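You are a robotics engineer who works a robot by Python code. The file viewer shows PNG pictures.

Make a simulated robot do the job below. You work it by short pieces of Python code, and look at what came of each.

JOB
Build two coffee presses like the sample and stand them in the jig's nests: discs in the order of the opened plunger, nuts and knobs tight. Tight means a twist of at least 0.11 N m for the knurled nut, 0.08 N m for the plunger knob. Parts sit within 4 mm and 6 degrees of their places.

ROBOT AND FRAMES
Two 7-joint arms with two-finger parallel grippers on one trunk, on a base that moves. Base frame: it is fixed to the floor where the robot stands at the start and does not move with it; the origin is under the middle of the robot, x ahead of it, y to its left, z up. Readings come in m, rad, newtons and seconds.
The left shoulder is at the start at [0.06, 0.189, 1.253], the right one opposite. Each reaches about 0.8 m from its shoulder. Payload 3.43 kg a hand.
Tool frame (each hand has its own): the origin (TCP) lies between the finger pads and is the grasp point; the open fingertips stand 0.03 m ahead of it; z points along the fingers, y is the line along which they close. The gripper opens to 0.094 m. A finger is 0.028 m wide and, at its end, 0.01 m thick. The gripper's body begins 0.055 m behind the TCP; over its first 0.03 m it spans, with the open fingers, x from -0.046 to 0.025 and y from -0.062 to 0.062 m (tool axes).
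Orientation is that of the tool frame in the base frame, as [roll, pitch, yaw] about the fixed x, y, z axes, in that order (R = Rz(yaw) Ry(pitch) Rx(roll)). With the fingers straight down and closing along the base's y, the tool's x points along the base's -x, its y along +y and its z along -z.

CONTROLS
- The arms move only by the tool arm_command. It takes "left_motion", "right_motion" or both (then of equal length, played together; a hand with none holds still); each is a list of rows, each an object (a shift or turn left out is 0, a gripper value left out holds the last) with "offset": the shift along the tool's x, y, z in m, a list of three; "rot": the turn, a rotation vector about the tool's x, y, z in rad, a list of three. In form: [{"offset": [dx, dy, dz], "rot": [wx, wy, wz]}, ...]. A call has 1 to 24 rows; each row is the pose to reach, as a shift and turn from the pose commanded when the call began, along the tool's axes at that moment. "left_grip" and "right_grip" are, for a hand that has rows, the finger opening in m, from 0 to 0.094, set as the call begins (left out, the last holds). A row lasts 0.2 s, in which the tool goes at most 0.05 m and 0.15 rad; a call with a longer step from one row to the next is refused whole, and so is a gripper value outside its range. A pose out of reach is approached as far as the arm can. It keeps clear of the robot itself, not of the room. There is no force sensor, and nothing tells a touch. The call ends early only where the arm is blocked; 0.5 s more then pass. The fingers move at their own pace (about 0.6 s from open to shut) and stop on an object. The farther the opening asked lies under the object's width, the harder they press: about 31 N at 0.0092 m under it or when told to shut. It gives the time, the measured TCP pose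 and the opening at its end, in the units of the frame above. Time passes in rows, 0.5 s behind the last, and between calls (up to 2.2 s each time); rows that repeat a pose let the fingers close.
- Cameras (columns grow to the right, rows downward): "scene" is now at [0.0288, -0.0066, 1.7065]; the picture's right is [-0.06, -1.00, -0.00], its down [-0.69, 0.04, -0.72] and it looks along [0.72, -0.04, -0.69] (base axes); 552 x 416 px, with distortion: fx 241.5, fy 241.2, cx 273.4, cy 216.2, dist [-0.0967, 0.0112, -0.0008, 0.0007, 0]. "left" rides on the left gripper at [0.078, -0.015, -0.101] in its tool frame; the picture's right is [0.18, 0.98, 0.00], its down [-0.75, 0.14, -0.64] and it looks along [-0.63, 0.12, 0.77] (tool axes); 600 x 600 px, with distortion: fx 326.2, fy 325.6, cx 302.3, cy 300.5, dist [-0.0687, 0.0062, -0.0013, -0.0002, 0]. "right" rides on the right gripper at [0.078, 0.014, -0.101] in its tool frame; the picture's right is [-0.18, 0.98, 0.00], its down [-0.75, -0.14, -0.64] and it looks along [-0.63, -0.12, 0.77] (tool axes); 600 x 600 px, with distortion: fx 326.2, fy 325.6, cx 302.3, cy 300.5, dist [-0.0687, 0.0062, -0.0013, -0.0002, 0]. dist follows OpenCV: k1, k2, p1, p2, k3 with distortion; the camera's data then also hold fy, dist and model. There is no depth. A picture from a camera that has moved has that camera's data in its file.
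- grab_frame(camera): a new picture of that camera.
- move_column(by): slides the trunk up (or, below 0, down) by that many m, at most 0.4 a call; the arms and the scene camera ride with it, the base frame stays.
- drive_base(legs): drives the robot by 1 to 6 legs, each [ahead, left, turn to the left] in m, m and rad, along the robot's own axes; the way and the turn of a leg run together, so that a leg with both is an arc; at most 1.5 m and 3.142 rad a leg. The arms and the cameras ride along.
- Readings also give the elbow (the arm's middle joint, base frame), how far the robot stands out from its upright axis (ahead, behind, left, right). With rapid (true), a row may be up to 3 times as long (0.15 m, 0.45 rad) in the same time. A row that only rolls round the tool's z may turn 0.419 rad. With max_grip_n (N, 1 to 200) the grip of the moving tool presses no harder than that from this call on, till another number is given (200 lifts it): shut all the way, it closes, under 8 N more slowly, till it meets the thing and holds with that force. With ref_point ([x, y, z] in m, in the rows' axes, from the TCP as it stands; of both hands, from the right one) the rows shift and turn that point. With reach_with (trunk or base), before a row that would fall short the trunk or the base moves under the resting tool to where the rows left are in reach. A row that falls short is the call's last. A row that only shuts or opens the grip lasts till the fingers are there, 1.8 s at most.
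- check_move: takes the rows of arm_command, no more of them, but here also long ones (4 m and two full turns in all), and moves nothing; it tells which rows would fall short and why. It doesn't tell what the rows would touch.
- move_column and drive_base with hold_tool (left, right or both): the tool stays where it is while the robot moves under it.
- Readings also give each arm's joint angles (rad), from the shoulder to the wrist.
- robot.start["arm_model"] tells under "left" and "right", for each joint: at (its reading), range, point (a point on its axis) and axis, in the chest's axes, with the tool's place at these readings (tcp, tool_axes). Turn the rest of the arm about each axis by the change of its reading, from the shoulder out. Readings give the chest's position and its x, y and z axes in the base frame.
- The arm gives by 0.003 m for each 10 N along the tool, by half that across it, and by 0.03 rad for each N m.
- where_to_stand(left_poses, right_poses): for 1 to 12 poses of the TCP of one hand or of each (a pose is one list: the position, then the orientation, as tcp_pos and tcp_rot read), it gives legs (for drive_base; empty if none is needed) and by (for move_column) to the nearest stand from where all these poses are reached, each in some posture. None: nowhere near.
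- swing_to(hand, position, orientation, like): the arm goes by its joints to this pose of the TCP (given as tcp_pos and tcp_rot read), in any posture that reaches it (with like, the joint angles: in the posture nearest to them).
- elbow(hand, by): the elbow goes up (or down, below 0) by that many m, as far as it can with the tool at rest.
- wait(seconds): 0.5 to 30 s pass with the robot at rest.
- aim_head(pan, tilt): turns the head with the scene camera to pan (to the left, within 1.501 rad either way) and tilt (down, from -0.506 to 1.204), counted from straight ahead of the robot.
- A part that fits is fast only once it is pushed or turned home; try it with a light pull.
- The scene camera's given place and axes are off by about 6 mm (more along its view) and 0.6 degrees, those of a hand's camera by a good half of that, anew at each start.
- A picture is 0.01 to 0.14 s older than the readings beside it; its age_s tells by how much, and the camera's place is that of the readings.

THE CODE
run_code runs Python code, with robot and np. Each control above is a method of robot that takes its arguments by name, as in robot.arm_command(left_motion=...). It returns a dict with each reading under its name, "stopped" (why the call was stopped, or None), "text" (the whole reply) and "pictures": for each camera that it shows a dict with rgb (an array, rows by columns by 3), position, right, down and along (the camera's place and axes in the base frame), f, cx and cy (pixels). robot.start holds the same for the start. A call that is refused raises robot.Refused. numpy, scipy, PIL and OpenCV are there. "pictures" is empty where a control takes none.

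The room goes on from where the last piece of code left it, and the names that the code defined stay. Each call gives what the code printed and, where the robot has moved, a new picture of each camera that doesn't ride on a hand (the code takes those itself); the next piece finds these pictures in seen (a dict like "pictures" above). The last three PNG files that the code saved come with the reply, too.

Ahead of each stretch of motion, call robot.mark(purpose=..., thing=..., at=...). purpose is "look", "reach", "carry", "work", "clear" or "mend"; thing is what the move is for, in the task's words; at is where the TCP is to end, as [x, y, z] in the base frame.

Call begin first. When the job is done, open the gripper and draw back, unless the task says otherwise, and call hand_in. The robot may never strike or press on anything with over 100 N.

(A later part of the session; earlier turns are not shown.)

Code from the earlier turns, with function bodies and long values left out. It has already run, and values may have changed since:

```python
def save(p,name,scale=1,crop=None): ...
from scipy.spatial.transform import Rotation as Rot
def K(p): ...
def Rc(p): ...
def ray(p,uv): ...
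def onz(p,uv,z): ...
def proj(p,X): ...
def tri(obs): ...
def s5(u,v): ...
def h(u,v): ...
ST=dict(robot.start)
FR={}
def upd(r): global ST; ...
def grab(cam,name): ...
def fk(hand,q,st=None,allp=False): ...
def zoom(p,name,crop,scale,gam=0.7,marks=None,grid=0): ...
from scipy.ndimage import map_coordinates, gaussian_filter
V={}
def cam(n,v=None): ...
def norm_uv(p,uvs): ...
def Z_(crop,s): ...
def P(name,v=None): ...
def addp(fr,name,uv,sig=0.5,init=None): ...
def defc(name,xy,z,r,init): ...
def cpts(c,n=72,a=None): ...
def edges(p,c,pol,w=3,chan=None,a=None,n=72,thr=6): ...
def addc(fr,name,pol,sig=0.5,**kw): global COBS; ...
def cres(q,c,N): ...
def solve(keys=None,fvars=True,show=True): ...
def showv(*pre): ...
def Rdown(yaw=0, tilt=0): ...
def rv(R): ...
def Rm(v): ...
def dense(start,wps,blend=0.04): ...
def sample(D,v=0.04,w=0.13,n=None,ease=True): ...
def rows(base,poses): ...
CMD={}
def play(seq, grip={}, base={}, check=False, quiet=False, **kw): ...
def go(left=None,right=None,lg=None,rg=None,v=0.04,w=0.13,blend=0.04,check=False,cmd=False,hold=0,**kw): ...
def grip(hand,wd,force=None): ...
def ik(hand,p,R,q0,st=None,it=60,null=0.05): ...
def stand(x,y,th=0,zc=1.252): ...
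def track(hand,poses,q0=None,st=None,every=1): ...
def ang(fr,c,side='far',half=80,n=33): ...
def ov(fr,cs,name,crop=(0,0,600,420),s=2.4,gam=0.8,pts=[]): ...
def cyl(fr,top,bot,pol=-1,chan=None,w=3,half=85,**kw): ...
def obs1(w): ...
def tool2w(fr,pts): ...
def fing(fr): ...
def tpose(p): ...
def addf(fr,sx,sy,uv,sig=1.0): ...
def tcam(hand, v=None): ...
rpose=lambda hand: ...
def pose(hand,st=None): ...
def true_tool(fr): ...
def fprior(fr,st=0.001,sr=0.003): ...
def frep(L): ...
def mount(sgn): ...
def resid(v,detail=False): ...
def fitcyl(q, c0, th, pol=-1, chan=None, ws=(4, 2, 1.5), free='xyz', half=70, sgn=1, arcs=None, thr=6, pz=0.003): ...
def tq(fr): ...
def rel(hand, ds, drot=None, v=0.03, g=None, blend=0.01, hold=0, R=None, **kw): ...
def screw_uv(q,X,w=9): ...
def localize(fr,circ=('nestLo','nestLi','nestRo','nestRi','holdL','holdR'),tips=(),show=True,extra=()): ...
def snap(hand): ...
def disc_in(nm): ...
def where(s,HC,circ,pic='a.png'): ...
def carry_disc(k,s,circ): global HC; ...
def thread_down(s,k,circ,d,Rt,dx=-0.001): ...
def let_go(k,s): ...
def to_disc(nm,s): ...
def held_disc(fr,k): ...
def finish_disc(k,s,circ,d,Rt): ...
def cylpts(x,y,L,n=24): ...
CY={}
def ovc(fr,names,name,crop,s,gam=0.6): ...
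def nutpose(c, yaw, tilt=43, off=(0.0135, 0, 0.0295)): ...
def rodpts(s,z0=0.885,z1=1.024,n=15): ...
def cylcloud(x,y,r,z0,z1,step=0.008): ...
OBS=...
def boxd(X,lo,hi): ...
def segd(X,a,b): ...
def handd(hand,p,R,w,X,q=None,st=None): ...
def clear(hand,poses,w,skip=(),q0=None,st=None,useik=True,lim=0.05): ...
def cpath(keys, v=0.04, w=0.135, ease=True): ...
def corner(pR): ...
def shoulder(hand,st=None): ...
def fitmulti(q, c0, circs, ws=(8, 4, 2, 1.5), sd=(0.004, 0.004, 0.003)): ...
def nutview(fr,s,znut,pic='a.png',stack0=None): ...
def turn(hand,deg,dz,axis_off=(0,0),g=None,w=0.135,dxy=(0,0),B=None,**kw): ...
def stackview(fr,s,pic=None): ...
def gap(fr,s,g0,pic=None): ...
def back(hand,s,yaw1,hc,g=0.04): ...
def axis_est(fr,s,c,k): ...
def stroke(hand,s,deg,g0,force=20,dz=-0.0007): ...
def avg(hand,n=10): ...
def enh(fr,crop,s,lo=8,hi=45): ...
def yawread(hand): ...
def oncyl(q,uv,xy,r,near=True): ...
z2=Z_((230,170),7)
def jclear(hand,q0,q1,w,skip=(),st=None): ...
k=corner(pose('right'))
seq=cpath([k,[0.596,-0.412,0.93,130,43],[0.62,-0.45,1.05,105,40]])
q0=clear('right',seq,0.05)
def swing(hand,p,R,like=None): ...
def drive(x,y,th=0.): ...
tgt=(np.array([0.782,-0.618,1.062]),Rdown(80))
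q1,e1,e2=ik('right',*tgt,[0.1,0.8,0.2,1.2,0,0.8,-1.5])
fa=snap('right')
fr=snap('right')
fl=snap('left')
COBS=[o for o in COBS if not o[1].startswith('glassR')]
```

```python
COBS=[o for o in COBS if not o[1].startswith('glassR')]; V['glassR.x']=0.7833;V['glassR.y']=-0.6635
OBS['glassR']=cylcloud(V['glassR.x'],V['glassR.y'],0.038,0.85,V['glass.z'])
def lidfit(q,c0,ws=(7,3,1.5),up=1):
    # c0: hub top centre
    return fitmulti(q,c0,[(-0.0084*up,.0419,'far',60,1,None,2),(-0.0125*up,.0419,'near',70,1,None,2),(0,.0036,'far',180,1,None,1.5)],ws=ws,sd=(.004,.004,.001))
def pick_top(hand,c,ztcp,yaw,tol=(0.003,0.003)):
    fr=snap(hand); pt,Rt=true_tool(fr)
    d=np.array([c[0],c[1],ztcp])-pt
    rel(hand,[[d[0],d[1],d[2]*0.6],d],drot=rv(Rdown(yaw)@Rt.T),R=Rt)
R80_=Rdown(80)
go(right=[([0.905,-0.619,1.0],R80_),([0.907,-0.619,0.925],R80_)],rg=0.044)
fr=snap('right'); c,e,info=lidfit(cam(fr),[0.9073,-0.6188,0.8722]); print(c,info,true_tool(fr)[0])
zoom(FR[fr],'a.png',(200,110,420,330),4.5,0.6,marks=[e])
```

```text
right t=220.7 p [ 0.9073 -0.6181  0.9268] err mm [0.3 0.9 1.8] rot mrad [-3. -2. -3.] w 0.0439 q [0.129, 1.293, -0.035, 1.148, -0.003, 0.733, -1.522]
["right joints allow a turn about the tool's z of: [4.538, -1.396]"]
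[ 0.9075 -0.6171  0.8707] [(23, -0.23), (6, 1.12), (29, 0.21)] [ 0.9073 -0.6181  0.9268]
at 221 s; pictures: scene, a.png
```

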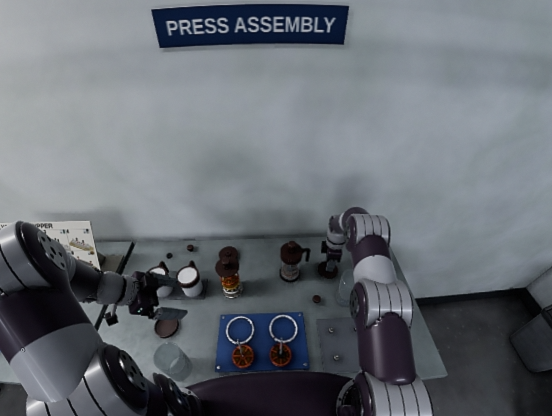

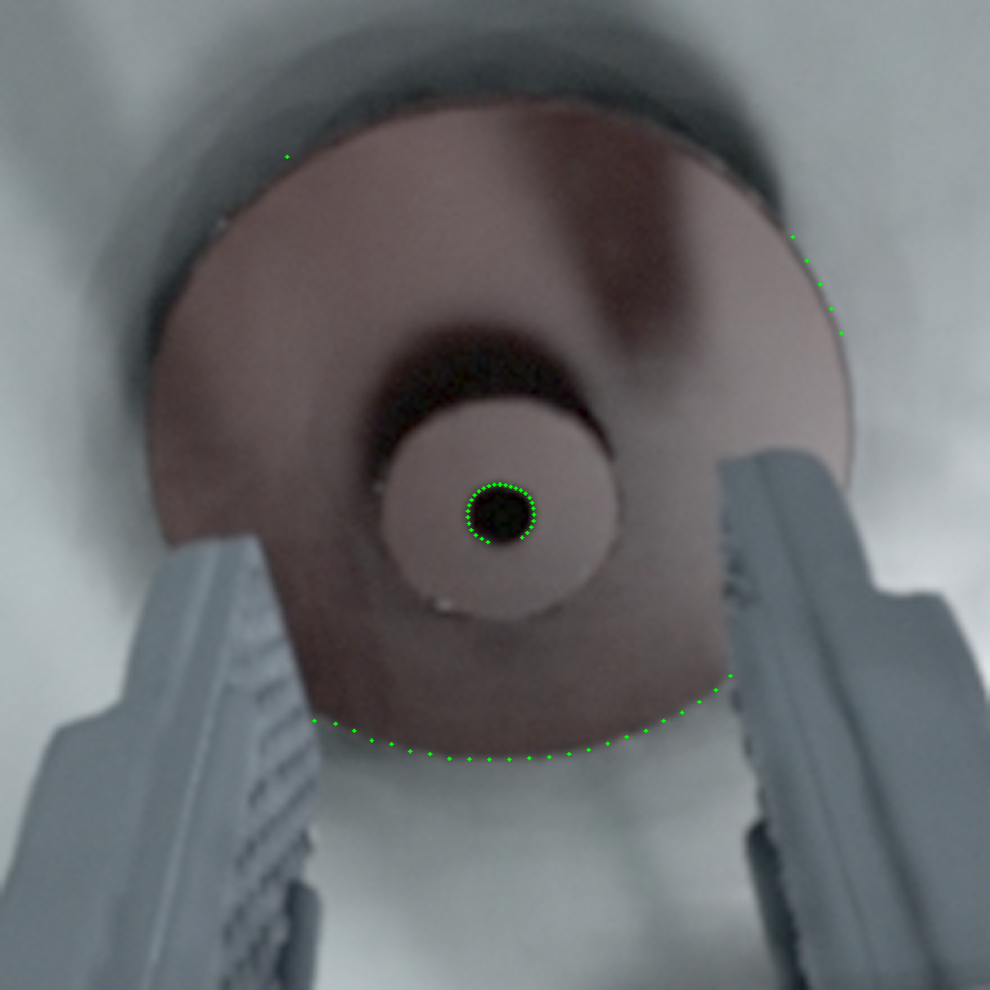

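```python
BR=[1,-1,0]
def lidfit(q,c0,ws=(7,3,1.5),up=1,pz=.001):
    return fitmulti(q,c0,[(-0.0084*up,.0419,'far',30,-1,BR,.5),(-0.0125*up,.0419,'near',80,-1,BR,.5),(0,.0036,'far',180,1,None,1.0)],ws=ws,sd=(.004,.004,pz))
c,e,info=lidfit(cam(fr),[0.9073,-0.6188,0.8722]); print(c,info)
pick_top('right',c,0.896,80)
fr=snap('right'); c,e,info=lidfit(cam(fr),c); pt,Rt=true_tool(fr); off=Rt.T@(c-pt); print('hub in tool',off*1e3,info)
assert abs(off[0])<0.004 and abs(off[1])<0.003 and 0.02<off[2]<0.0265
grip('right',0.0,force=20)
T=P('tipR'); p0=pose('right')[0]
wp=[([p0[0]-0.002,p0[1],1.06],R80_),([0.80,-0.575,1.105],R80_),([0.65,-0.44,1.105],R80_),([T[0],T[1],1.088],R80_)]
clear('right',sample(dense(pose('right'),wp,0.05)),0.027)
r=go(right=wp,blend=0.05,check=True)
```

```text
[ 0.9076 -0.6168  0.8704] [(33, -0.21), (28, 0.21), (33, 0.42)]
right t=221.6 p [ 0.9079 -0.6168  0.8953] err mm [ 0.3 -0.  -0.7] rot mrad [6. 3. 4.] w 0.0439 q [0.129, 1.379, -0.031, 1.075, 0.009, 0.721, -1.538]
["right joints allow a turn about the tool's z of: [4.538, -1.396]"]
hub in tool [ 0.9061 -0.6244 24.835 ] [(33, -0.21), (26, 0.21), (27, 0.31)]
right grip -> 0.0264 p [ 0.9077 -0.6155  0.8953] None
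{'rodR': (0.036, 'finger', 15), 'glassR': (0.029, 'body', 0), 'sample': (0.035, 'body', 0)} ik err 0.0000
 q min [-0.65  0.08 -0.01  1.1   0.    0.37 -1.53] max [ 0.13  1.31  0.4   2.29  0.01  0.87 -0.75] end [-0.65  0.08  0.4   2.29  0.    0.37 -0.75]
check: 16 rows every row is in reach
at 223 s; pictures: scene
```

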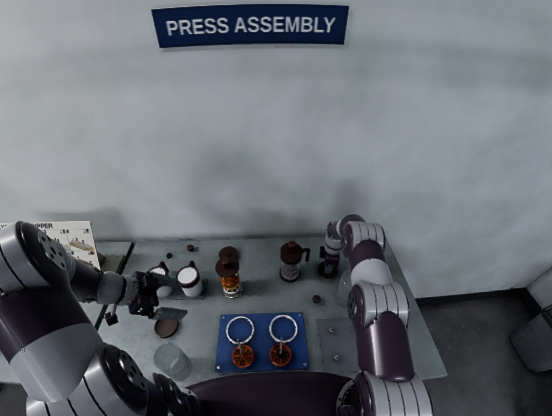

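```python
robot.mark(purpose='carry',thing='lid',at=[T[0],T[1],0.98])
go(right=wp,blend=0.05)
fr=snap('right'); c,e,info=lidfit(tq(fr),[off[0],0,off[2]],up=-1); print(c,info)
pt,Rt=localize(fr,circ=('nestRo','nestRi'))
zoom(FR[fr],'a.png',(60,40,520,400),2.8,0.6,marks=[e,(proj(cam(fr),np.vstack([rodpts('R'),rodpts('L'),[P(n) for n in('sFL','sFR','sBL','sBR')]])),(0,255,255)),(proj(cam(fr),cpts('nestRo',30)),(255,255,0))])
fl=snap('left'); localize(fl,circ=('nestRo','nestRi','nestLo','nestLi'))
zoom(FR[fl],'b.png',(50,120,210,290),6,0.7,marks=[proj(cam(fl),rodpts('R')),(proj(cam(fl),pt+cpts([c[0],c[1],c[2]+.0125,.0419],24)@Rt.T),(0,255,255))])
```

```text
right t=226.2 p [ 0.5855 -0.4005  1.0859] err mm [-0.9 -1.  -2.1] rot mrad [-3. -5.  3.] w 0.0264 q [-0.654, 0.171, 0.264, 2.379, -0.014, 0.323, -0.735]
["right joints allow a turn about the tool's z of: [3.665, -2.269]"]
[ 0.0016 -0.0002  0.0245] [(24, -0.36), (23, 0.21), (24, -0.16)]
R96 loc: screws 2 [-0.2 -0.  -0.5 -0.4] edges [25, 24] corr [-0.1 -0.4 -0.9  2.3 -1.4 -0.1]
L97 loc: screws 1 [-0.4  0. ] edges [33, 33, 33, 33] corr [ 0.7 -0.6 -0.5  0.8  2.4  1.4]
at 226 s; pictures: scene, a.png, b.png
```

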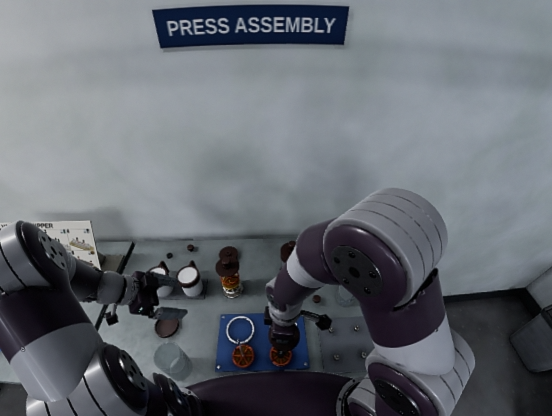

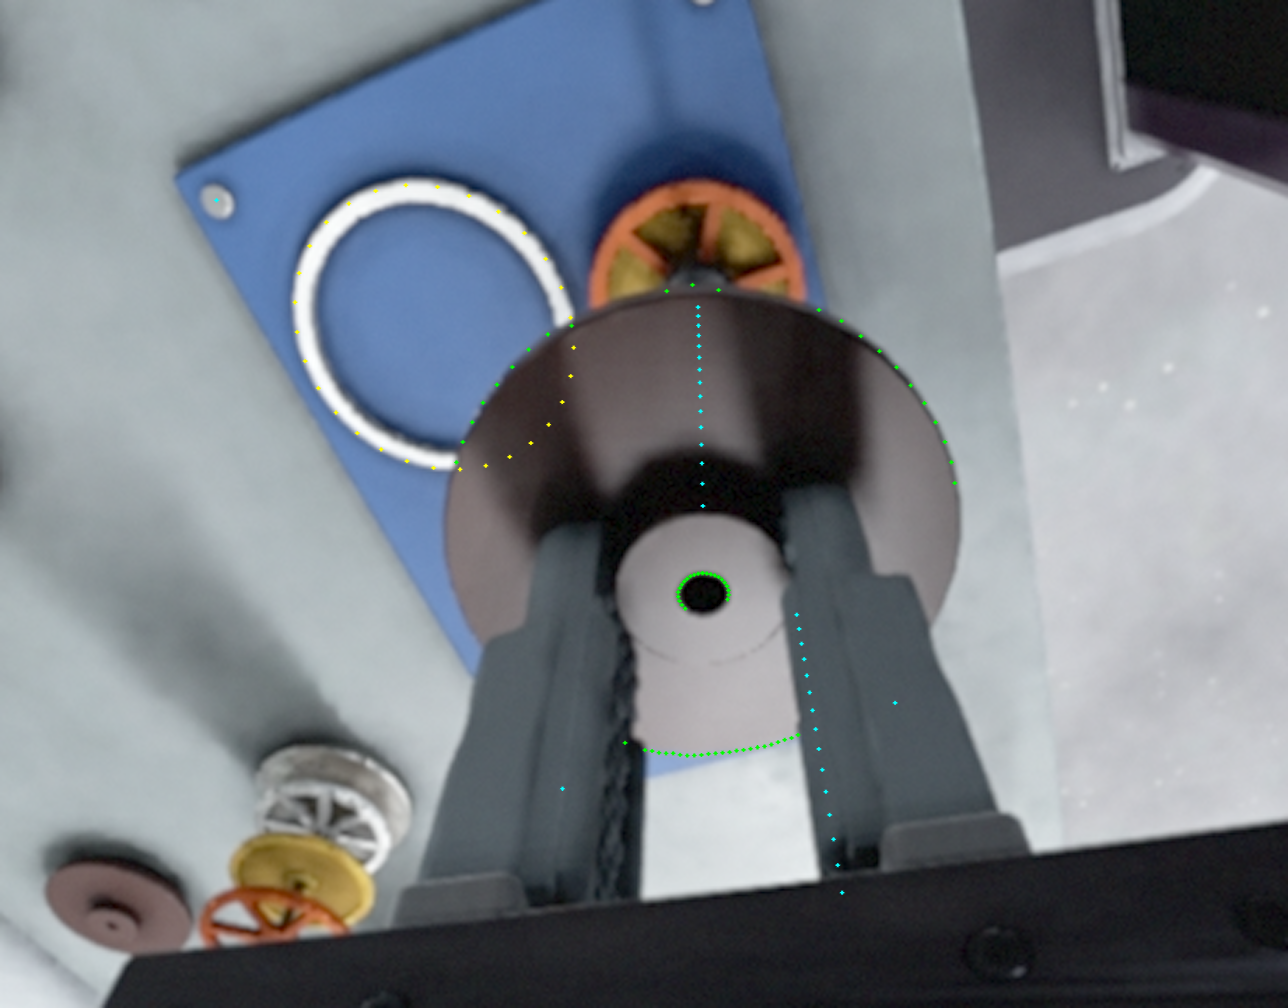

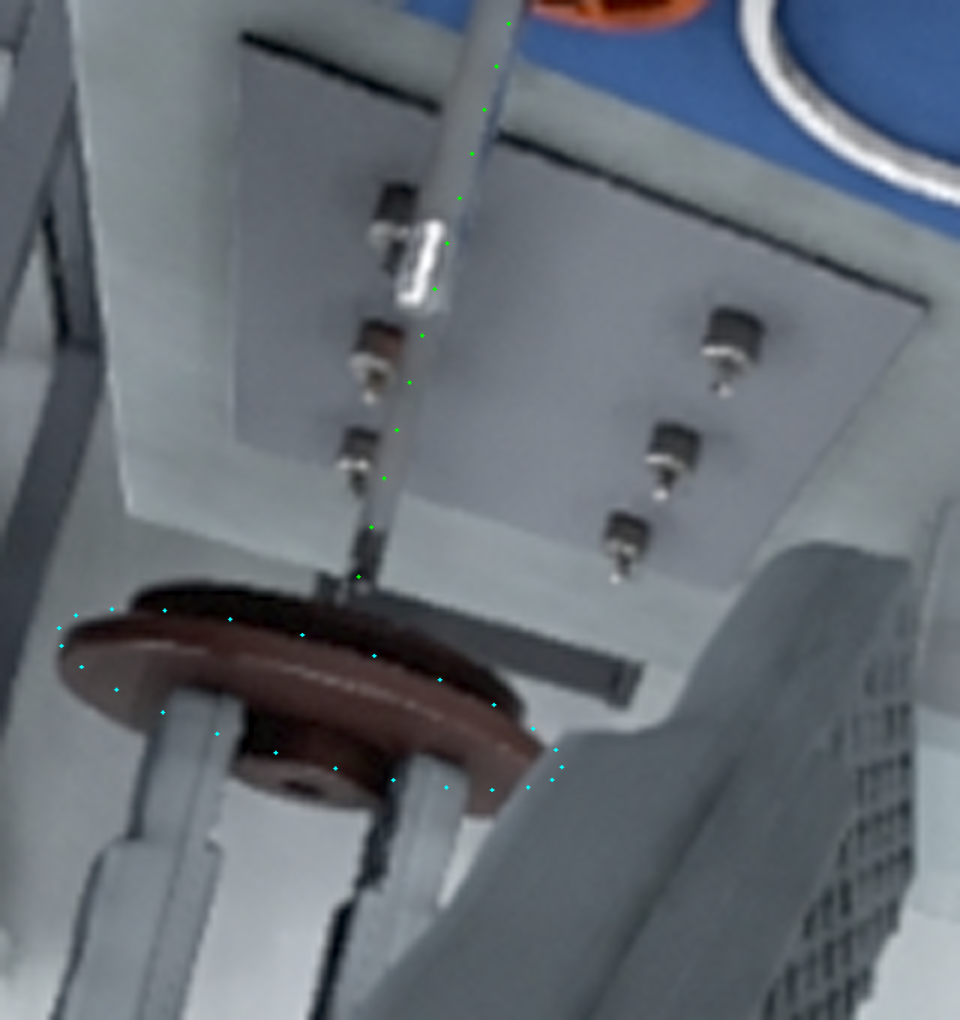

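```python
def rodoff(fr,s,zs,rr=0.003,xy=None):
    q=cam(fr); g=FR[fr].get('avg',FR[fr]['rgb']).astype(float); X=np.array(xy if xy is not None else [V['tip'+s+'.x'],V['tip'+s+'.y']])
    u=X-q['position'][:2]; u/=np.linalg.norm(u); n=np.array([-u[1],u[0]]); t=np.arange(-.007,.00701,.0001); out=[]
    for z_ in zs:
        pr=0
        for dz in np.linspace(-.003,.003,5):
            U=proj(q,np.c_[X[0]+t*n[0],X[1]+t*n[1],np.full(len(t),z_+dz)])
            pr=pr+np.stack([map_coordinates(g[...,c],[U[:,1],U[:,0]],order=3) for c in range(3)],1)
        d=np.linalg.norm(np.gradient(gaussian_filter(pr,(2,0)),axis=0),axis=1); k=int(round(rr/.0001))
        sc=np.sqrt(d[2*k:]*d[:-2*k]); out.append(t[k+np.argmax(sc)]*1e3)
    print(fr,'normal',n,'offset mm',np.round(out,1)); return n,np.array(out)
localize('R89',circ=('nestRo','nestRi','nestLo','nestLi'))
rodoff('R89','R',[0.90,0.91,0.92,0.93]); rodoff(fl,'R',[0.98,0.99,1.0,1.01,1.018]); rodoff('L92','R',[0.98,0.99,1.0,1.01])
X,res=tri([(cam(fr),proj(tq(fr),c)),(cam(fl),Z_((50,120),6)(301,786))]); print('hole',X,res,'in tool',Rt.T@(X-pt),'by fit',pt+Rt@c,'tip',P('tipR'),'tilt',rv(Rt@R80_.T))
```

```text
R89 loc: screws 0 [] edges [20, 11, 20] corr [-1.5 -0.4 -0.9  2.  -0.6 -0.6]
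R89 normal [-0.7366 -0.6764] offset mm [0.1 0.1 1.  0.1]
L97 normal [ 0.9995 -0.033 ] offset mm [ 2.  -3.5  0.8  0.6  0.4]
L92 normal [ 0.9994 -0.0349] offset mm [ 0.4  0.2 -0.3  0.2]
hole [ 0.5853 -0.4046  1.0639] [array([-0.6,  0.2]), array([-0.2, -0.1])] in tool [ 0.0028 -0.0003  0.0223] by fit [ 0.5855 -0.4033  1.0616] tip [ 0.5864 -0.3995  1.024 ] tilt [-0.0051 -0.0056  0.0019]
at 226 s; pictures: none, as the robot has not moved
```

```python
HC=np.array([0.0024,-0.0002,0.0453]); TIP=P('tipR')+[0.0003,-0.0002,0]
d=TIP-(pt+Rt@HC); print(d*1e3)
rel('right',[[d[0]*.9,d[1]*.9,d[2]+0.002]],R=Rt)
def where2(hand,HC,TIP,circ):
    fr=snap(hand); pt,Rt=localize(fr,circ=circ); d=TIP-(pt+Rt@HC); print('tip-hole mm',d*1e3); return fr,pt,Rt,d
fr,pt,Rt,d=where2('right',HC,TIP,('nestRo','nestRi'))
fl=snap('left'); localize(fl,circ=('nestRo','nestRi','nestLo','nestLi'))
zoom(FR[fl],'b.png',(50,160,170,270),8,0.7,marks=[proj(cam(fl),rodpts('R',0.96,1.05,10)),(proj(cam(fl),pt+Rt@[HC[0],HC[1],0.0232]),(0,255,255))])
```

```text
[  1.2717   4.5086 -16.8161]
right t=227.4 p [ 0.586  -0.3975  1.0702] err mm [-0.6 -1.1 -0.9] rot mrad [3. 2. 1.] w 0.0264 q [-0.665, 0.216, 0.291, 2.358, -0.016, 0.271, -0.723]
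["right joints allow a turn about the tool's z of: [3.665, -2.269]"]
R98 loc: screws 2 [-0.2  0.1 -0.6 -0.4] edges [26, 25] corr [-0.2  0.5 -0.6 -0.2 -2.  -0.5]
tip-hole mm [ 0.1491  0.4461 -1.6124]
L99 loc: screws 1 [-0.5  0.1] edges [33, 33, 33, 33] corr [ 0.7 -0.6 -0.4  0.8  2.2  1.4]
at 227 s; pictures: scene, b.png
```

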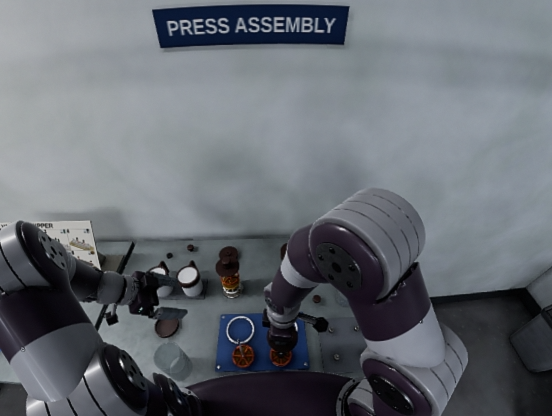

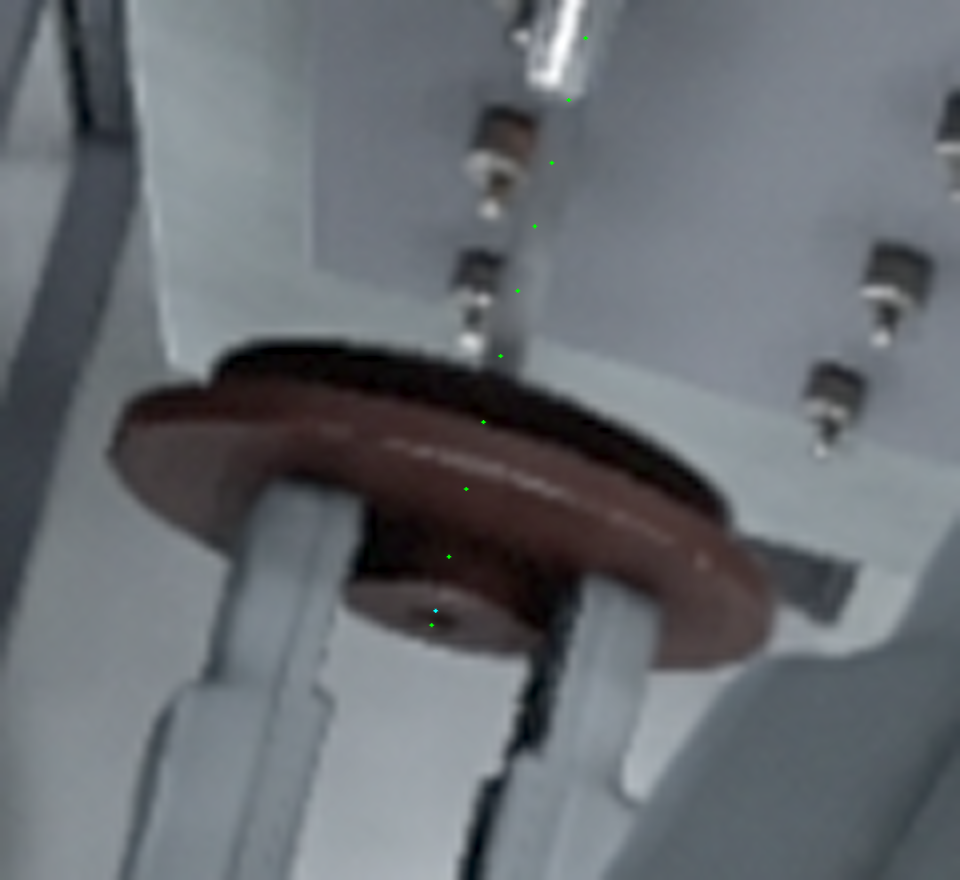

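```python
rel('right',[[0,0.0007,-0.0015],[0,0.0007,-0.016]],v=0.007,R=Rt)
fr,pt,Rt,d=where2('right',HC,TIP,('nestRo','nestRi')); c2,e,info=lidfit(tq(fr),c,up=-1,pz=0.0003); print('shift',(c2-c)*1e3,info)
ok=np.abs(c2-c).max()<0.001 and d[2]>0.012
if ok:
    rel('right',[[0.3*d[0],0.3*d[1],-0.014]],v=0.014,R=Rt)
    fr,pt,Rt,d=where2('right',HC,TIP,('nestRo','nestRi')); c2,e,info=lidfit(tq(fr),c,up=-1,pz=0.0003); print('shift',(c2-c)*1e3,info)
zoom(FR[fr],'a.png',(200,120,420,330),4,0.6)
fl=snap('left'); zoom(FR[fl],'b.png',(50,140,170,270),7,0.7)
```

```text
right t=228.5 p [ 0.587  -0.3959  1.056 ] err mm [1.  0.9 1.8] rot mrad [1. 2. 2.] w 0.0264 q [-0.667, 0.26, 0.325, 2.342, -0.023, 0.209, -0.714]
["right joints allow a turn about the tool's z of: [3.665, -2.269]"]
R100 loc: screws 2 [-0.2  0.1 -0.6 -0.5] edges [26, 24] corr [ 0.  -0.8 -0.2  3.1 -1.2  1.3]
tip-hole mm [-0.0459 -0.2019 13.9443]
shift [ 0.0241 -0.0449 -0.1473] [(24, -0.12), (24, 0.31), (23, -0.06)]
right t=229.3 p [ 0.5856 -0.3965  1.0397] err mm [-1.4 -0.5 -2.3] rot mrad [ 1. -2.  2.] w 0.0264 q [-0.668, 0.298, 0.354, 2.328, -0.028, 0.155, -0.707]
["right joints allow a turn about the tool's z of: [0.873, -2.269]"]
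R101 loc: screws 2 [-0.1 -0.1 -0.5 -0.6] edges [27, 23] corr [-0.1  0.4 -1.   0.5 -1.5  0.4]
tip-hole mm [ 0.893  -0.2268 28.6136]
shift [ 0.0717  0.007  -0.0796] [(27, -0.03), (19, 0.0), (19, 0.1)]
at 229 s; pictures: scene, a.png, b.png
```

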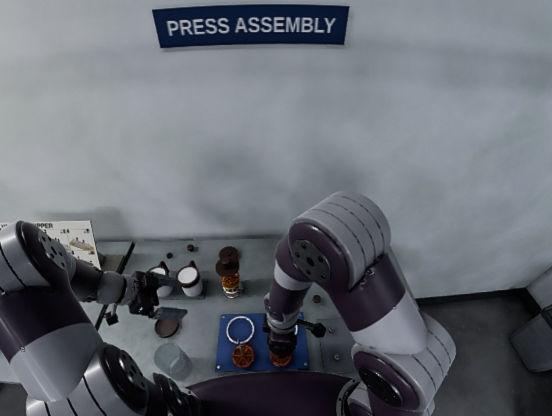

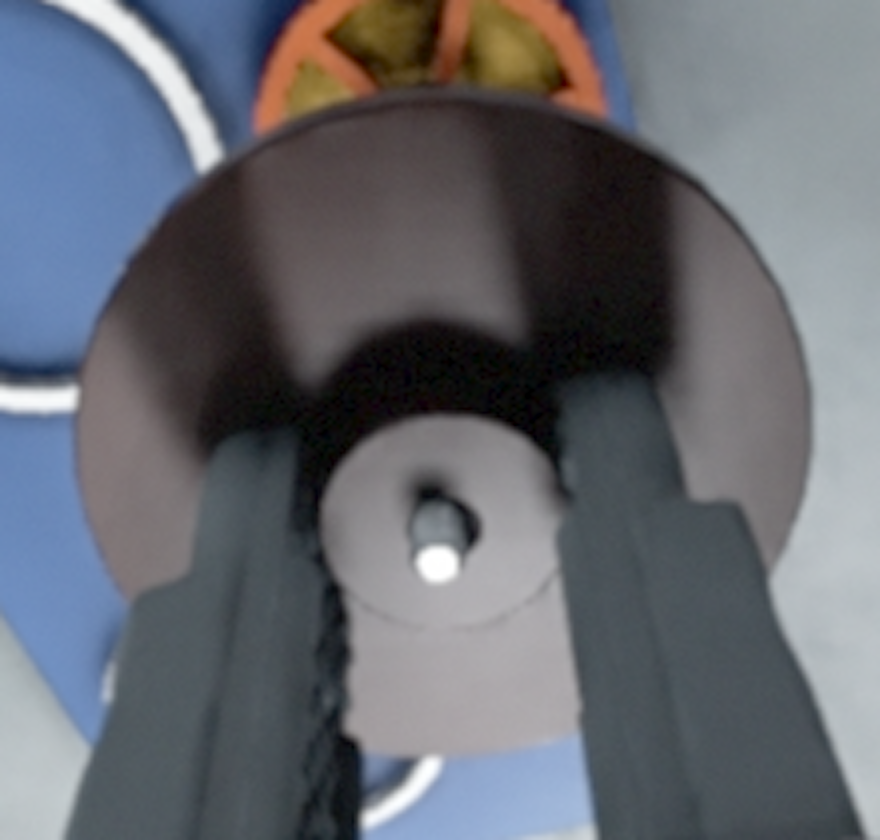

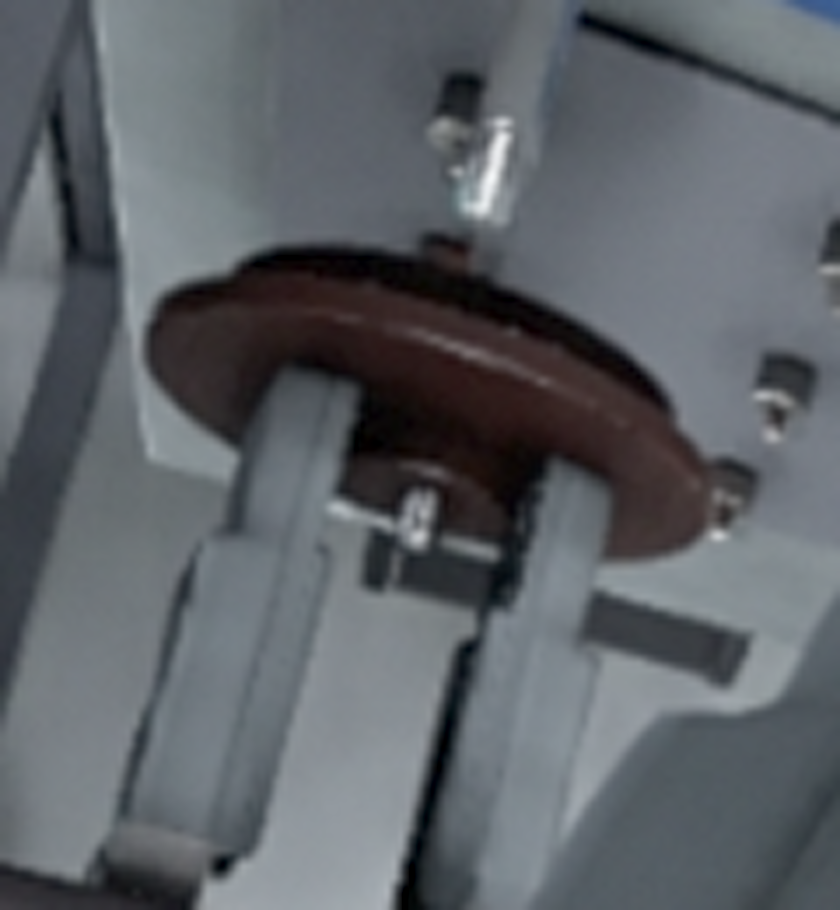

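```python
r=rel('right',[[0.0006,0,-0.063]],v=0.02,R=Rt,check=True)
if 'every row' in r['text']:
    rel('right',[[0.0006,0,-0.063]],v=0.02,R=Rt)
    fr,pt,Rt,d=where2('right',HC,TIP,('nestRo','nestRi'))
    robot.mark(purpose='clear',thing='lid',at=[float(x) for x in pt])
    grip('right',0.044)
    fr=snap('right'); zoom(FR[fr],'a.png',(150,80,480,380),3,0.6,marks=[proj(cam(fr),rodpts('R'))])
    fl=snap('left'); zoom(FR[fl],'b.png',(70,50,220,230),5,0.7)
```

```text
check: 5 rows every row is in reach
right t=230.7 p [ 0.5864 -0.3981  0.9784] err mm [ 0.2 -1.6  1.7] rot mrad [0. 3. 0.] w 0.0264 q [-0.661, 0.361, 0.635, 2.124, -0.15, 0.017, -0.59]
["right joints allow a turn about the tool's z of: [0.698, -4.538]"]
R103 loc: screws 2 [-0.2 -0.  -0.2 -0.6] edges [31, 21] corr [-0.3  0.2 -0.1 -0.8 -0.3  1.9]
tip-hole mm [ 0.0656  0.7487 90.5598]
right grip -> 0.0435 p [ 0.5869 -0.3972  0.9783] None
at 231 s; pictures: scene, a.png, b.png
```

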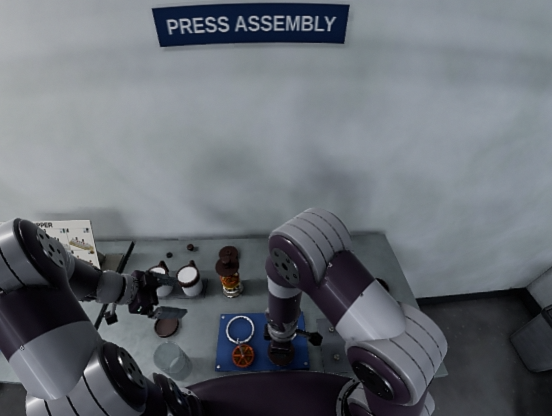

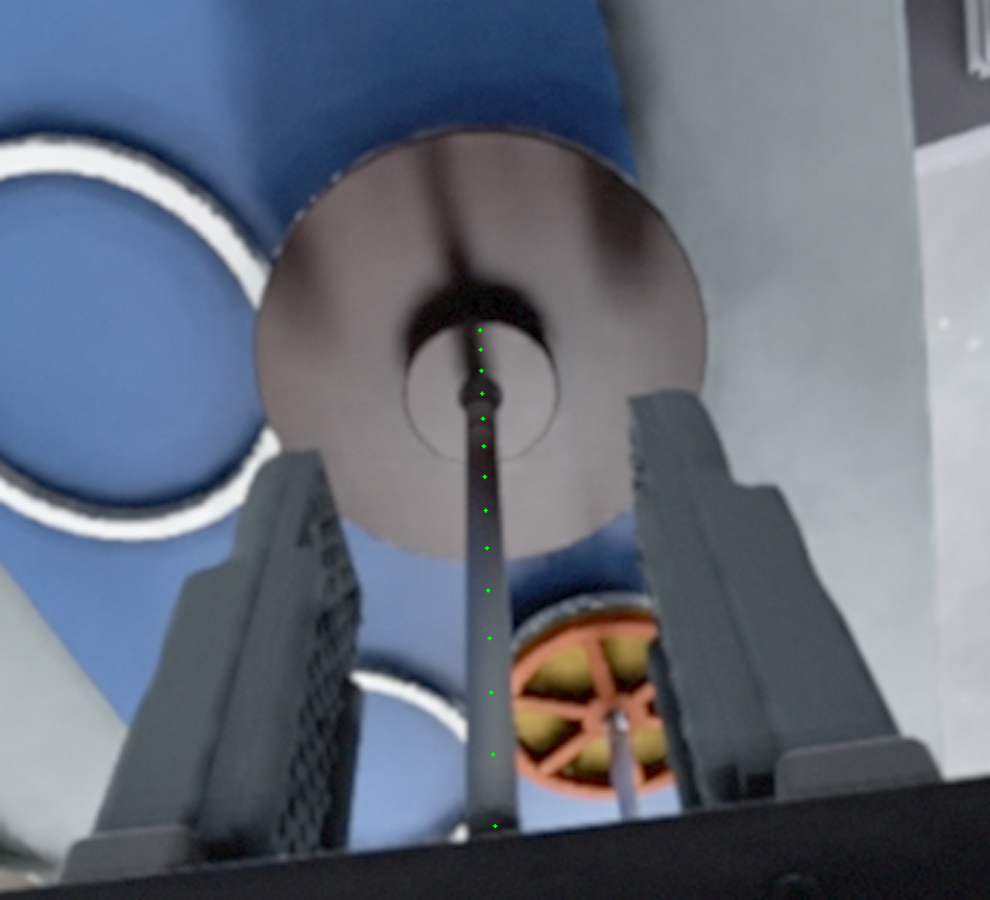

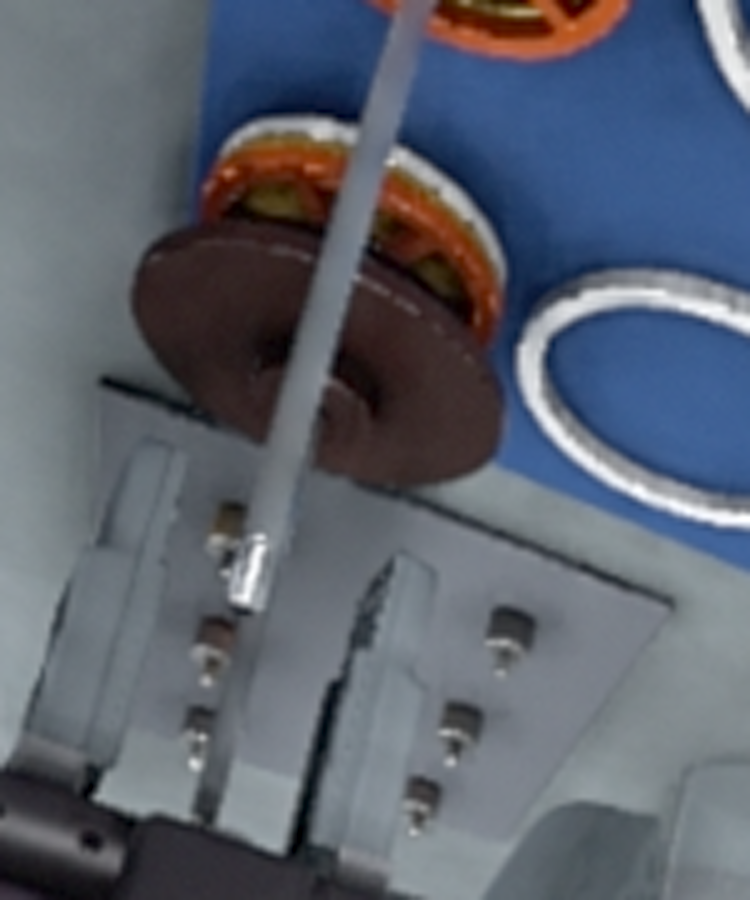

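```python
OBS['lidR']=cylcloud(0.5864,-0.3995,0.042,0.89,0.907)
for yaw in(-90,-60,-30,-15,0,15,30,150,180):
    print(yaw,end=' '); clear('right',[(np.array([0.7745,-0.5476,z]),Rdown(yaw)) for z in(0.89,0.92,0.95)],0.044,skip=('knobR',),useik=False,lim=0.04)
localize('R90',circ=()) if False else None
c,e,info=fitmulti(cam('R90'),[0.7745,-0.5476,0.875],[(-0.001,.0142,'far',90,1,None,2),(-0.009,.0142,'near',90,1,None,2)],ws=(3,1.5),sd=(.003,.003,.0005)); print(c,info)
zoom(FR['L92'],'a.png',(370,215,415,275),14,0.6,grid=10)
```

```text
-90 {'glassR': (0.032, 'body', 1)} ik err 0.0000
-60 {'glassR': (0.021, 'body', 1)} ik err 0.0000
-30 {'glassR': (0.002, 'body', 0), 'sample': (0.038, 'body', 2)} ik err 0.0000
-15 {'glassR': (0.008, 'body', 1), 'sample': (0.037, 'body', 2)} ik err 0.0000
0 {'glassR': (0.014, 'body', 1)} ik err 0.0000
15 {'glassR': (0.012, 'body', 0)} ik err 0.0000
30 {'glassR': (0.009, 'body', 0)} ik err 0.0000
150 {'glassR': (0.01, 'body', 0)} ik err 0.0000
180 {'glassR': (0.014, 'body', 1)} ik err 0.0000
[ 0.7751 -0.5517  0.8834] [(33, -0.01), (33, 0.03)]
at 231 s; pictures: a.png
```

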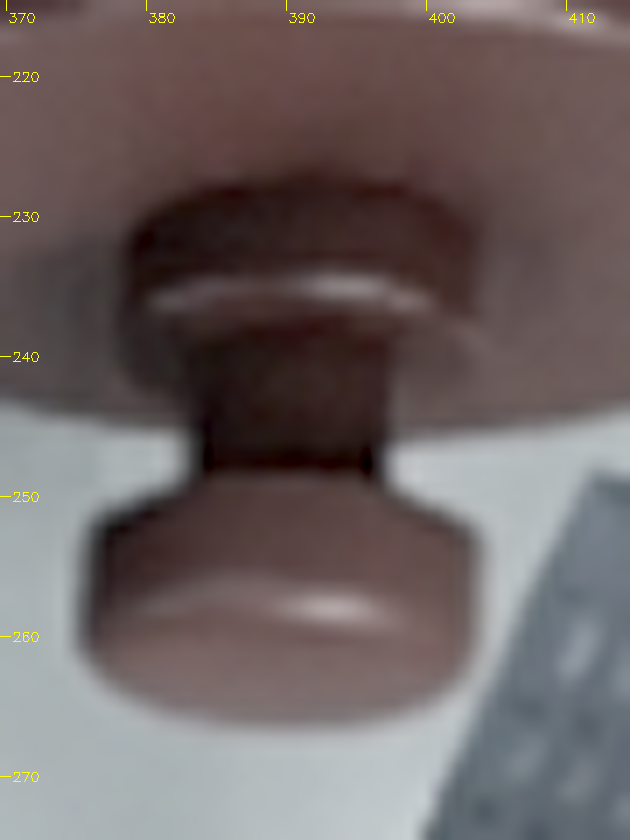

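```python
robot.mark(purpose='reach',thing='plunger knob',at=[0.7745,-0.5476,0.89])
wp=[([0.579,-0.445,0.997],R80_),([0.68,-0.51,1.0],Rdown(35)),([0.773,-0.545,0.975],Rdown(0)),([0.7745,-0.5465,0.925],Rdown(0))]
seq=sample(dense(pose('right'),wp,[0.015,0.04,0.02])); clear('right',seq,0.044)
r=play({'right':seq},check=True)
if 'every row' in r['text']:
    play({'right':seq})
    fr=snap('right')
    def knobfit(q,c0,up=1,ws=(6,3,1.5),half=85,pz=0.0003):
        return fitmulti(q,c0,[(-0.0012*up,.0143,'far',half,-1,BR,.5),(-0.009*up,.0143,'near',half,-1,BR,.5)],ws=ws,sd=(.004,.004,pz))
    c,e,info=knobfit(cam(fr),[0.7745,-0.5476,0.876]); print(c,info,true_tool(fr)[0])
    zoom(FR[fr],'a.png',(250,160,380,290),7,0.6,marks=[e])
```

```text
{'rodR': (0.017, 'body', 0), 'glassR': (0.015, 'body', 14), 'sample': (0.045, 'body', 14), 'knobR': (0.02, 'finger', 14), 'lidR': (0.049, 'finger', 0)} ik err 0.0003
 q min [-0.59  0.26 -0.15  1.73 -0.24 -0.01 -0.7 ] max [-0.    0.9   0.66  2.52  0.05  0.32 -0.  ] end [-0.    0.9   0.25  1.73  0.01  0.26 -0.  ]
check: 15 rows every row is in reach
right t=234.7 p [ 0.7734 -0.5465  0.9258] err mm [-1.1  0.   0.8] rot mrad [-1.  3.  0.] w 0.0435 q [-0.012, 0.918, 0.19, 1.784, -0.01, 0.251, 0.019]
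["right joints allow a turn about the tool's z of: [2.967, -2.967]"]
[ 0.7745 -0.5477  0.8761] [(33, 0.08), (33, 0.04)] [ 0.7734 -0.5465  0.9258]
at 235 s; pictures: scene, a.png
```

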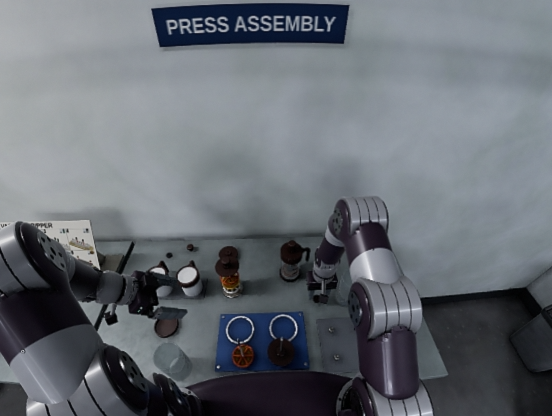

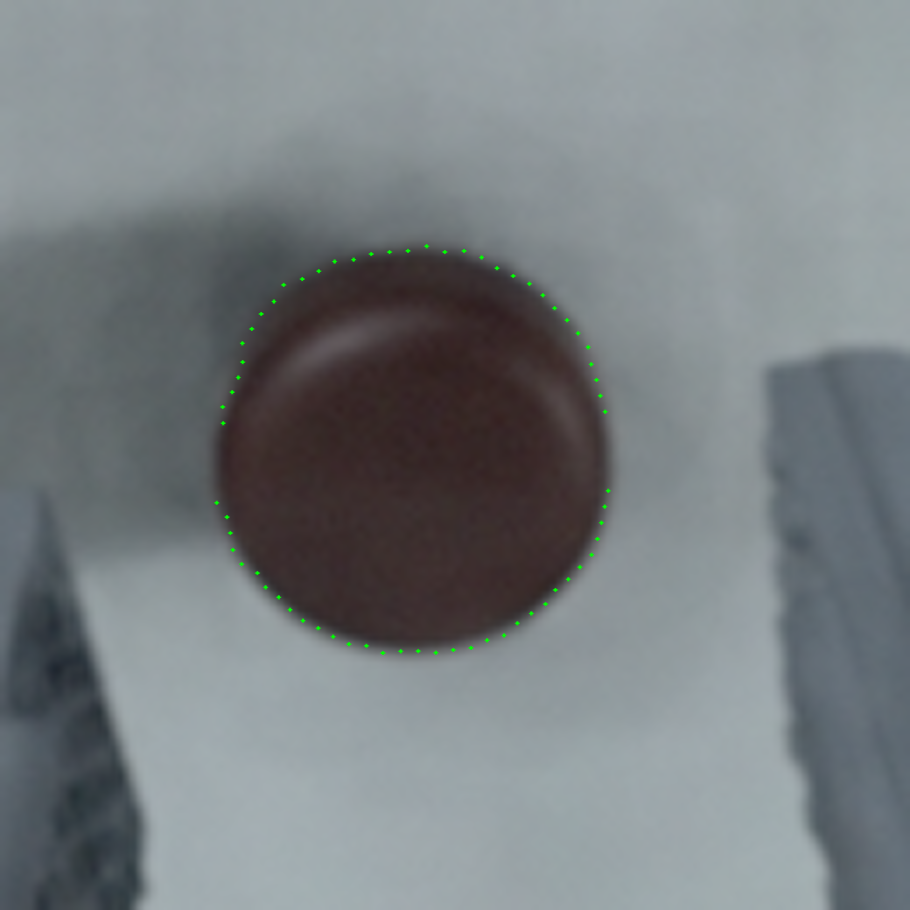

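```python
pick_top('right',c,0.890,0)
fr=snap('right'); c,e,info=knobfit(cam(fr),c,half=70); pt,Rt=true_tool(fr); off=Rt.T@(c-pt); print('knob top in tool',off*1e3,info,pt)
assert abs(off[0])<0.003 and abs(off[1])<0.003 and 0.011<off[2]<0.018
grip('right',0.0,force=20)
p0=pose('right')[0]; T=P('tipR')
wp=[(p0+[-0.003,0.002,0.09],Rdown(0)),([0.68,-0.47,1.09],Rdown(8)),([T[0],T[1],1.077],Rdown(15))]
r=go(right=wp,blend=0.05,check=True)
assert 'every row' in r['text']
robot.mark(purpose='carry',thing='plunger knob',at=[T[0],T[1],1.06])
go(right=wp,blend=0.05)
fr=snap('right'); ck,e,info=knobfit(tq(fr),[off[0],0,off[2]],up=-1,half=50); print(ck,info)
pt,Rt=localize(fr,circ=('nestLo','nestLi'))
zoom(FR[fr],'a.png',(200,100,440,340),4,0.6,marks=[e,(proj(cam(fr),rodpts('R',0.92)),(0,255,255))])
fl=snap('left'); localize(fl,circ=('nestRo','nestRi','nestLo','nestLi'))
zoom(FR[fl],'b.png',(70,180,150,280),10,0.7,marks=[proj(cam(fl),rodpts('R',0.984,1.024,5)),(proj(cam(fl),pt+cpts([ck[0],ck[1],ck[2]+.026,.007],12)@Rt.T),(0,255,255))])
```

```text
right t=235.5 p [ 0.773  -0.5485  0.8867] err mm [-1.5 -0.8 -3.3] rot mrad [-4. -1.  1.] w 0.0435 q [-0.01, 1.016, 0.215, 1.712, -0.017, 0.197, 0.024]
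["right joints allow a turn about the tool's z of: [2.967, -2.967]"]
knob top in tool [ 0.7134 -0.3295 11.3236] [(33, -0.04), (30, -0.11)] [ 0.773  -0.5485  0.8867]
right grip -> 0.0285 p [ 0.7745 -0.5482  0.8881] None
check: 11 rows every row is in reach
right t=239.4 p [ 0.5887 -0.3993  1.079 ] err mm [2.4 0.2 2. ] rot mrad [ 1.  3. -2.] w 0.0285 q [-0.649, 0.22, 0.23, 2.384, 0.014, 0.307, 0.374]
["right joints allow a turn about the tool's z of: [2.618, -3.316]"]
[0.001  0.0003 0.0113] [(33, 0.05), (27, -0.08)]
R109 loc: screws 4 [-0.1 -0.2  0.1  0.2  0.2  0.  -0.4 -0.2] edges [28, 28] corr [ 0.3 -0.6 -0.6  2.   2.2 -1.6]
L110 loc: screws 1 [-0.5  0.2] edges [33, 33, 33, 33] corr [ 0.6 -0.7 -0.5  0.7  2.2  1.6]
at 239 s; pictures: scene, a.png, b.png
```

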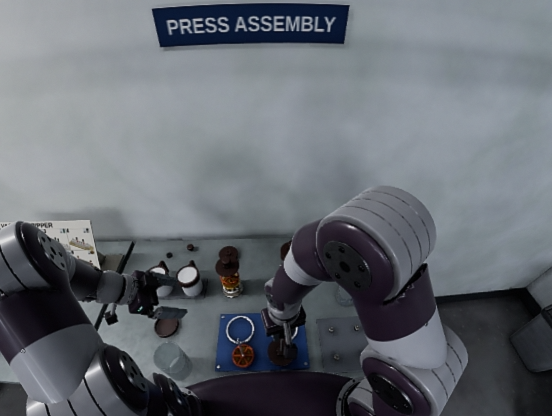

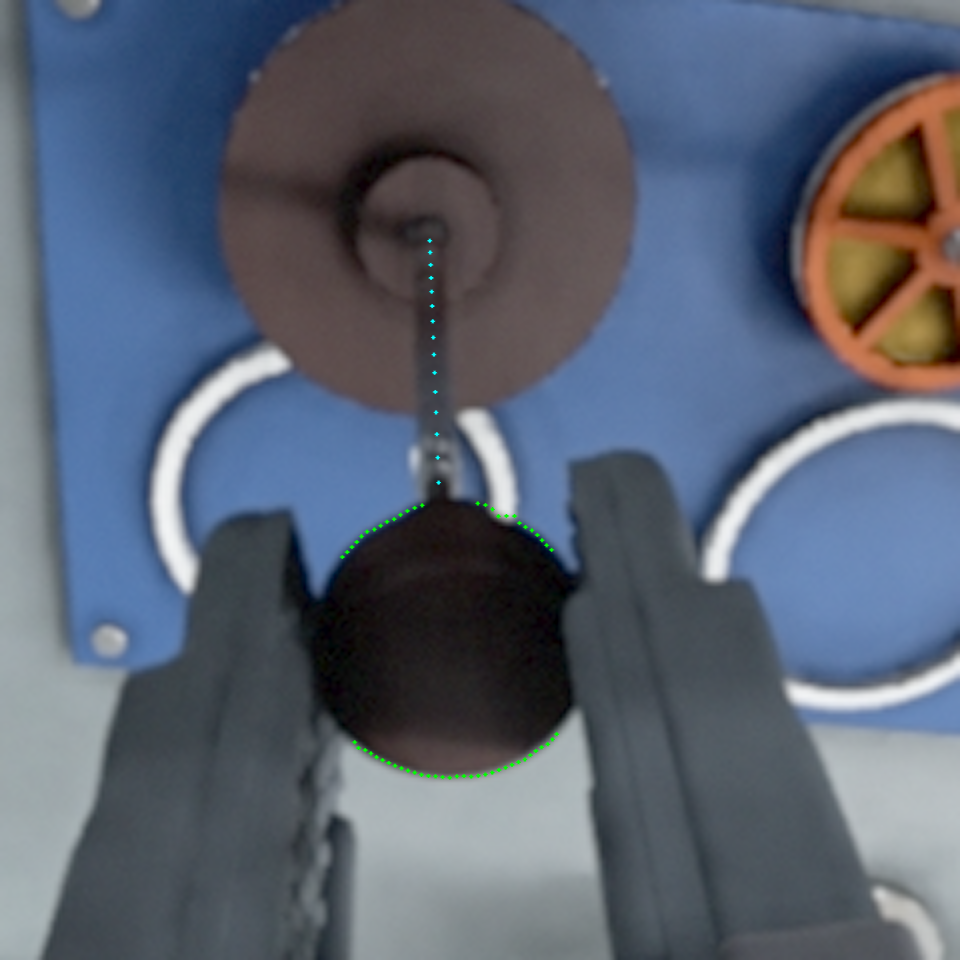

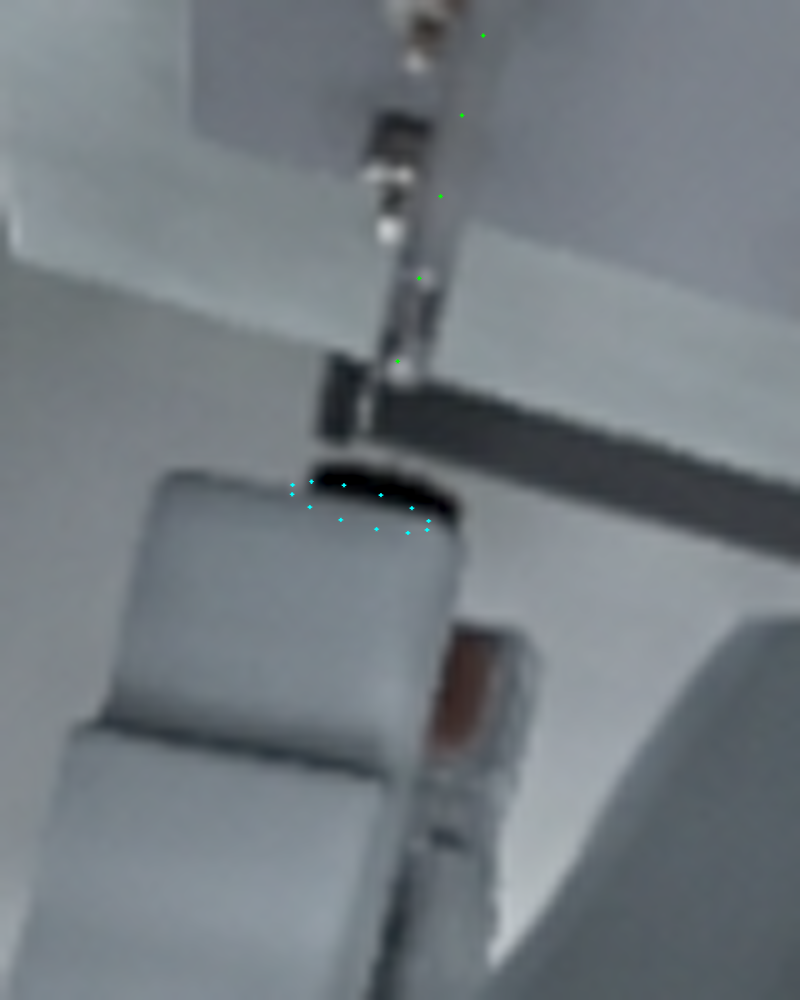

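```python
HC=np.array([-0.0003,0.0002,0.039]); d=TIP-(pt+Rt@HC); print(d*1e3)
rel('right',[[d[0]*.8,d[1]*.8,d[2]+0.003]],R=Rt)
fr,pt,Rt,d=where2('right',HC,TIP,('nestLo','nestLi'))
rodoff(fr,'R',[0.97,0.98,0.99,1.0],xy=TIP[:2])
zoom(FR[fr],'a.png',(250,170,380,310),7,0.6,marks=[(proj(cam(fr),rodpts('R',0.92)),(0,255,255)),proj(tq(fr),cpts([*HC,.0075],16))])
fl=avg('left',5); FR[fl]['rgb']=FR[fl]['avg'].astype(np.uint8); localize(fl,circ=('nestRo','nestRi','nestLo','nestLi'))
zoom(FR[fl],'b.png',(80,180,140,250),14,0.7,marks=[proj(cam(fl),rodpts('R',0.984,1.034,6)),(proj(cam(fl),pt+cpts([*HC,.0075],12)@Rt.T),(0,255,255))])
```

```text
[ -1.0482  -1.2333 -15.8659]
right t=240.1 p [ 0.5874 -0.4002  1.0642] err mm [-0.5  0.1 -2. ] rot mrad [-2. -1. -2.] w 0.0285 q [-0.649, 0.251, 0.258, 2.381, 0.016, 0.253, 0.37]
["right joints allow a turn about the tool's z of: [2.618, -3.316]"]
R111 loc: screws 4 [-0.1 -0.1 -0.   0.2  0.4  0.1 -0.7 -0.3] edges [28, 26] corr [ 0.1  0.2 -1.8  0.2  1.8  0. ]
tip-hole mm [ 0.2355 -0.1133 -2.6482]
R111 normal [-0.1357  0.9907] offset mm [0.1 0.2 0.  0.8]
L112 loc: screws 1 [-0.5  0. ] edges [33, 33, 33, 33] corr [ 0.8 -0.6 -0.5  0.9  2.5  1.3]
at 240 s; pictures: scene, a.png, b.png
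```

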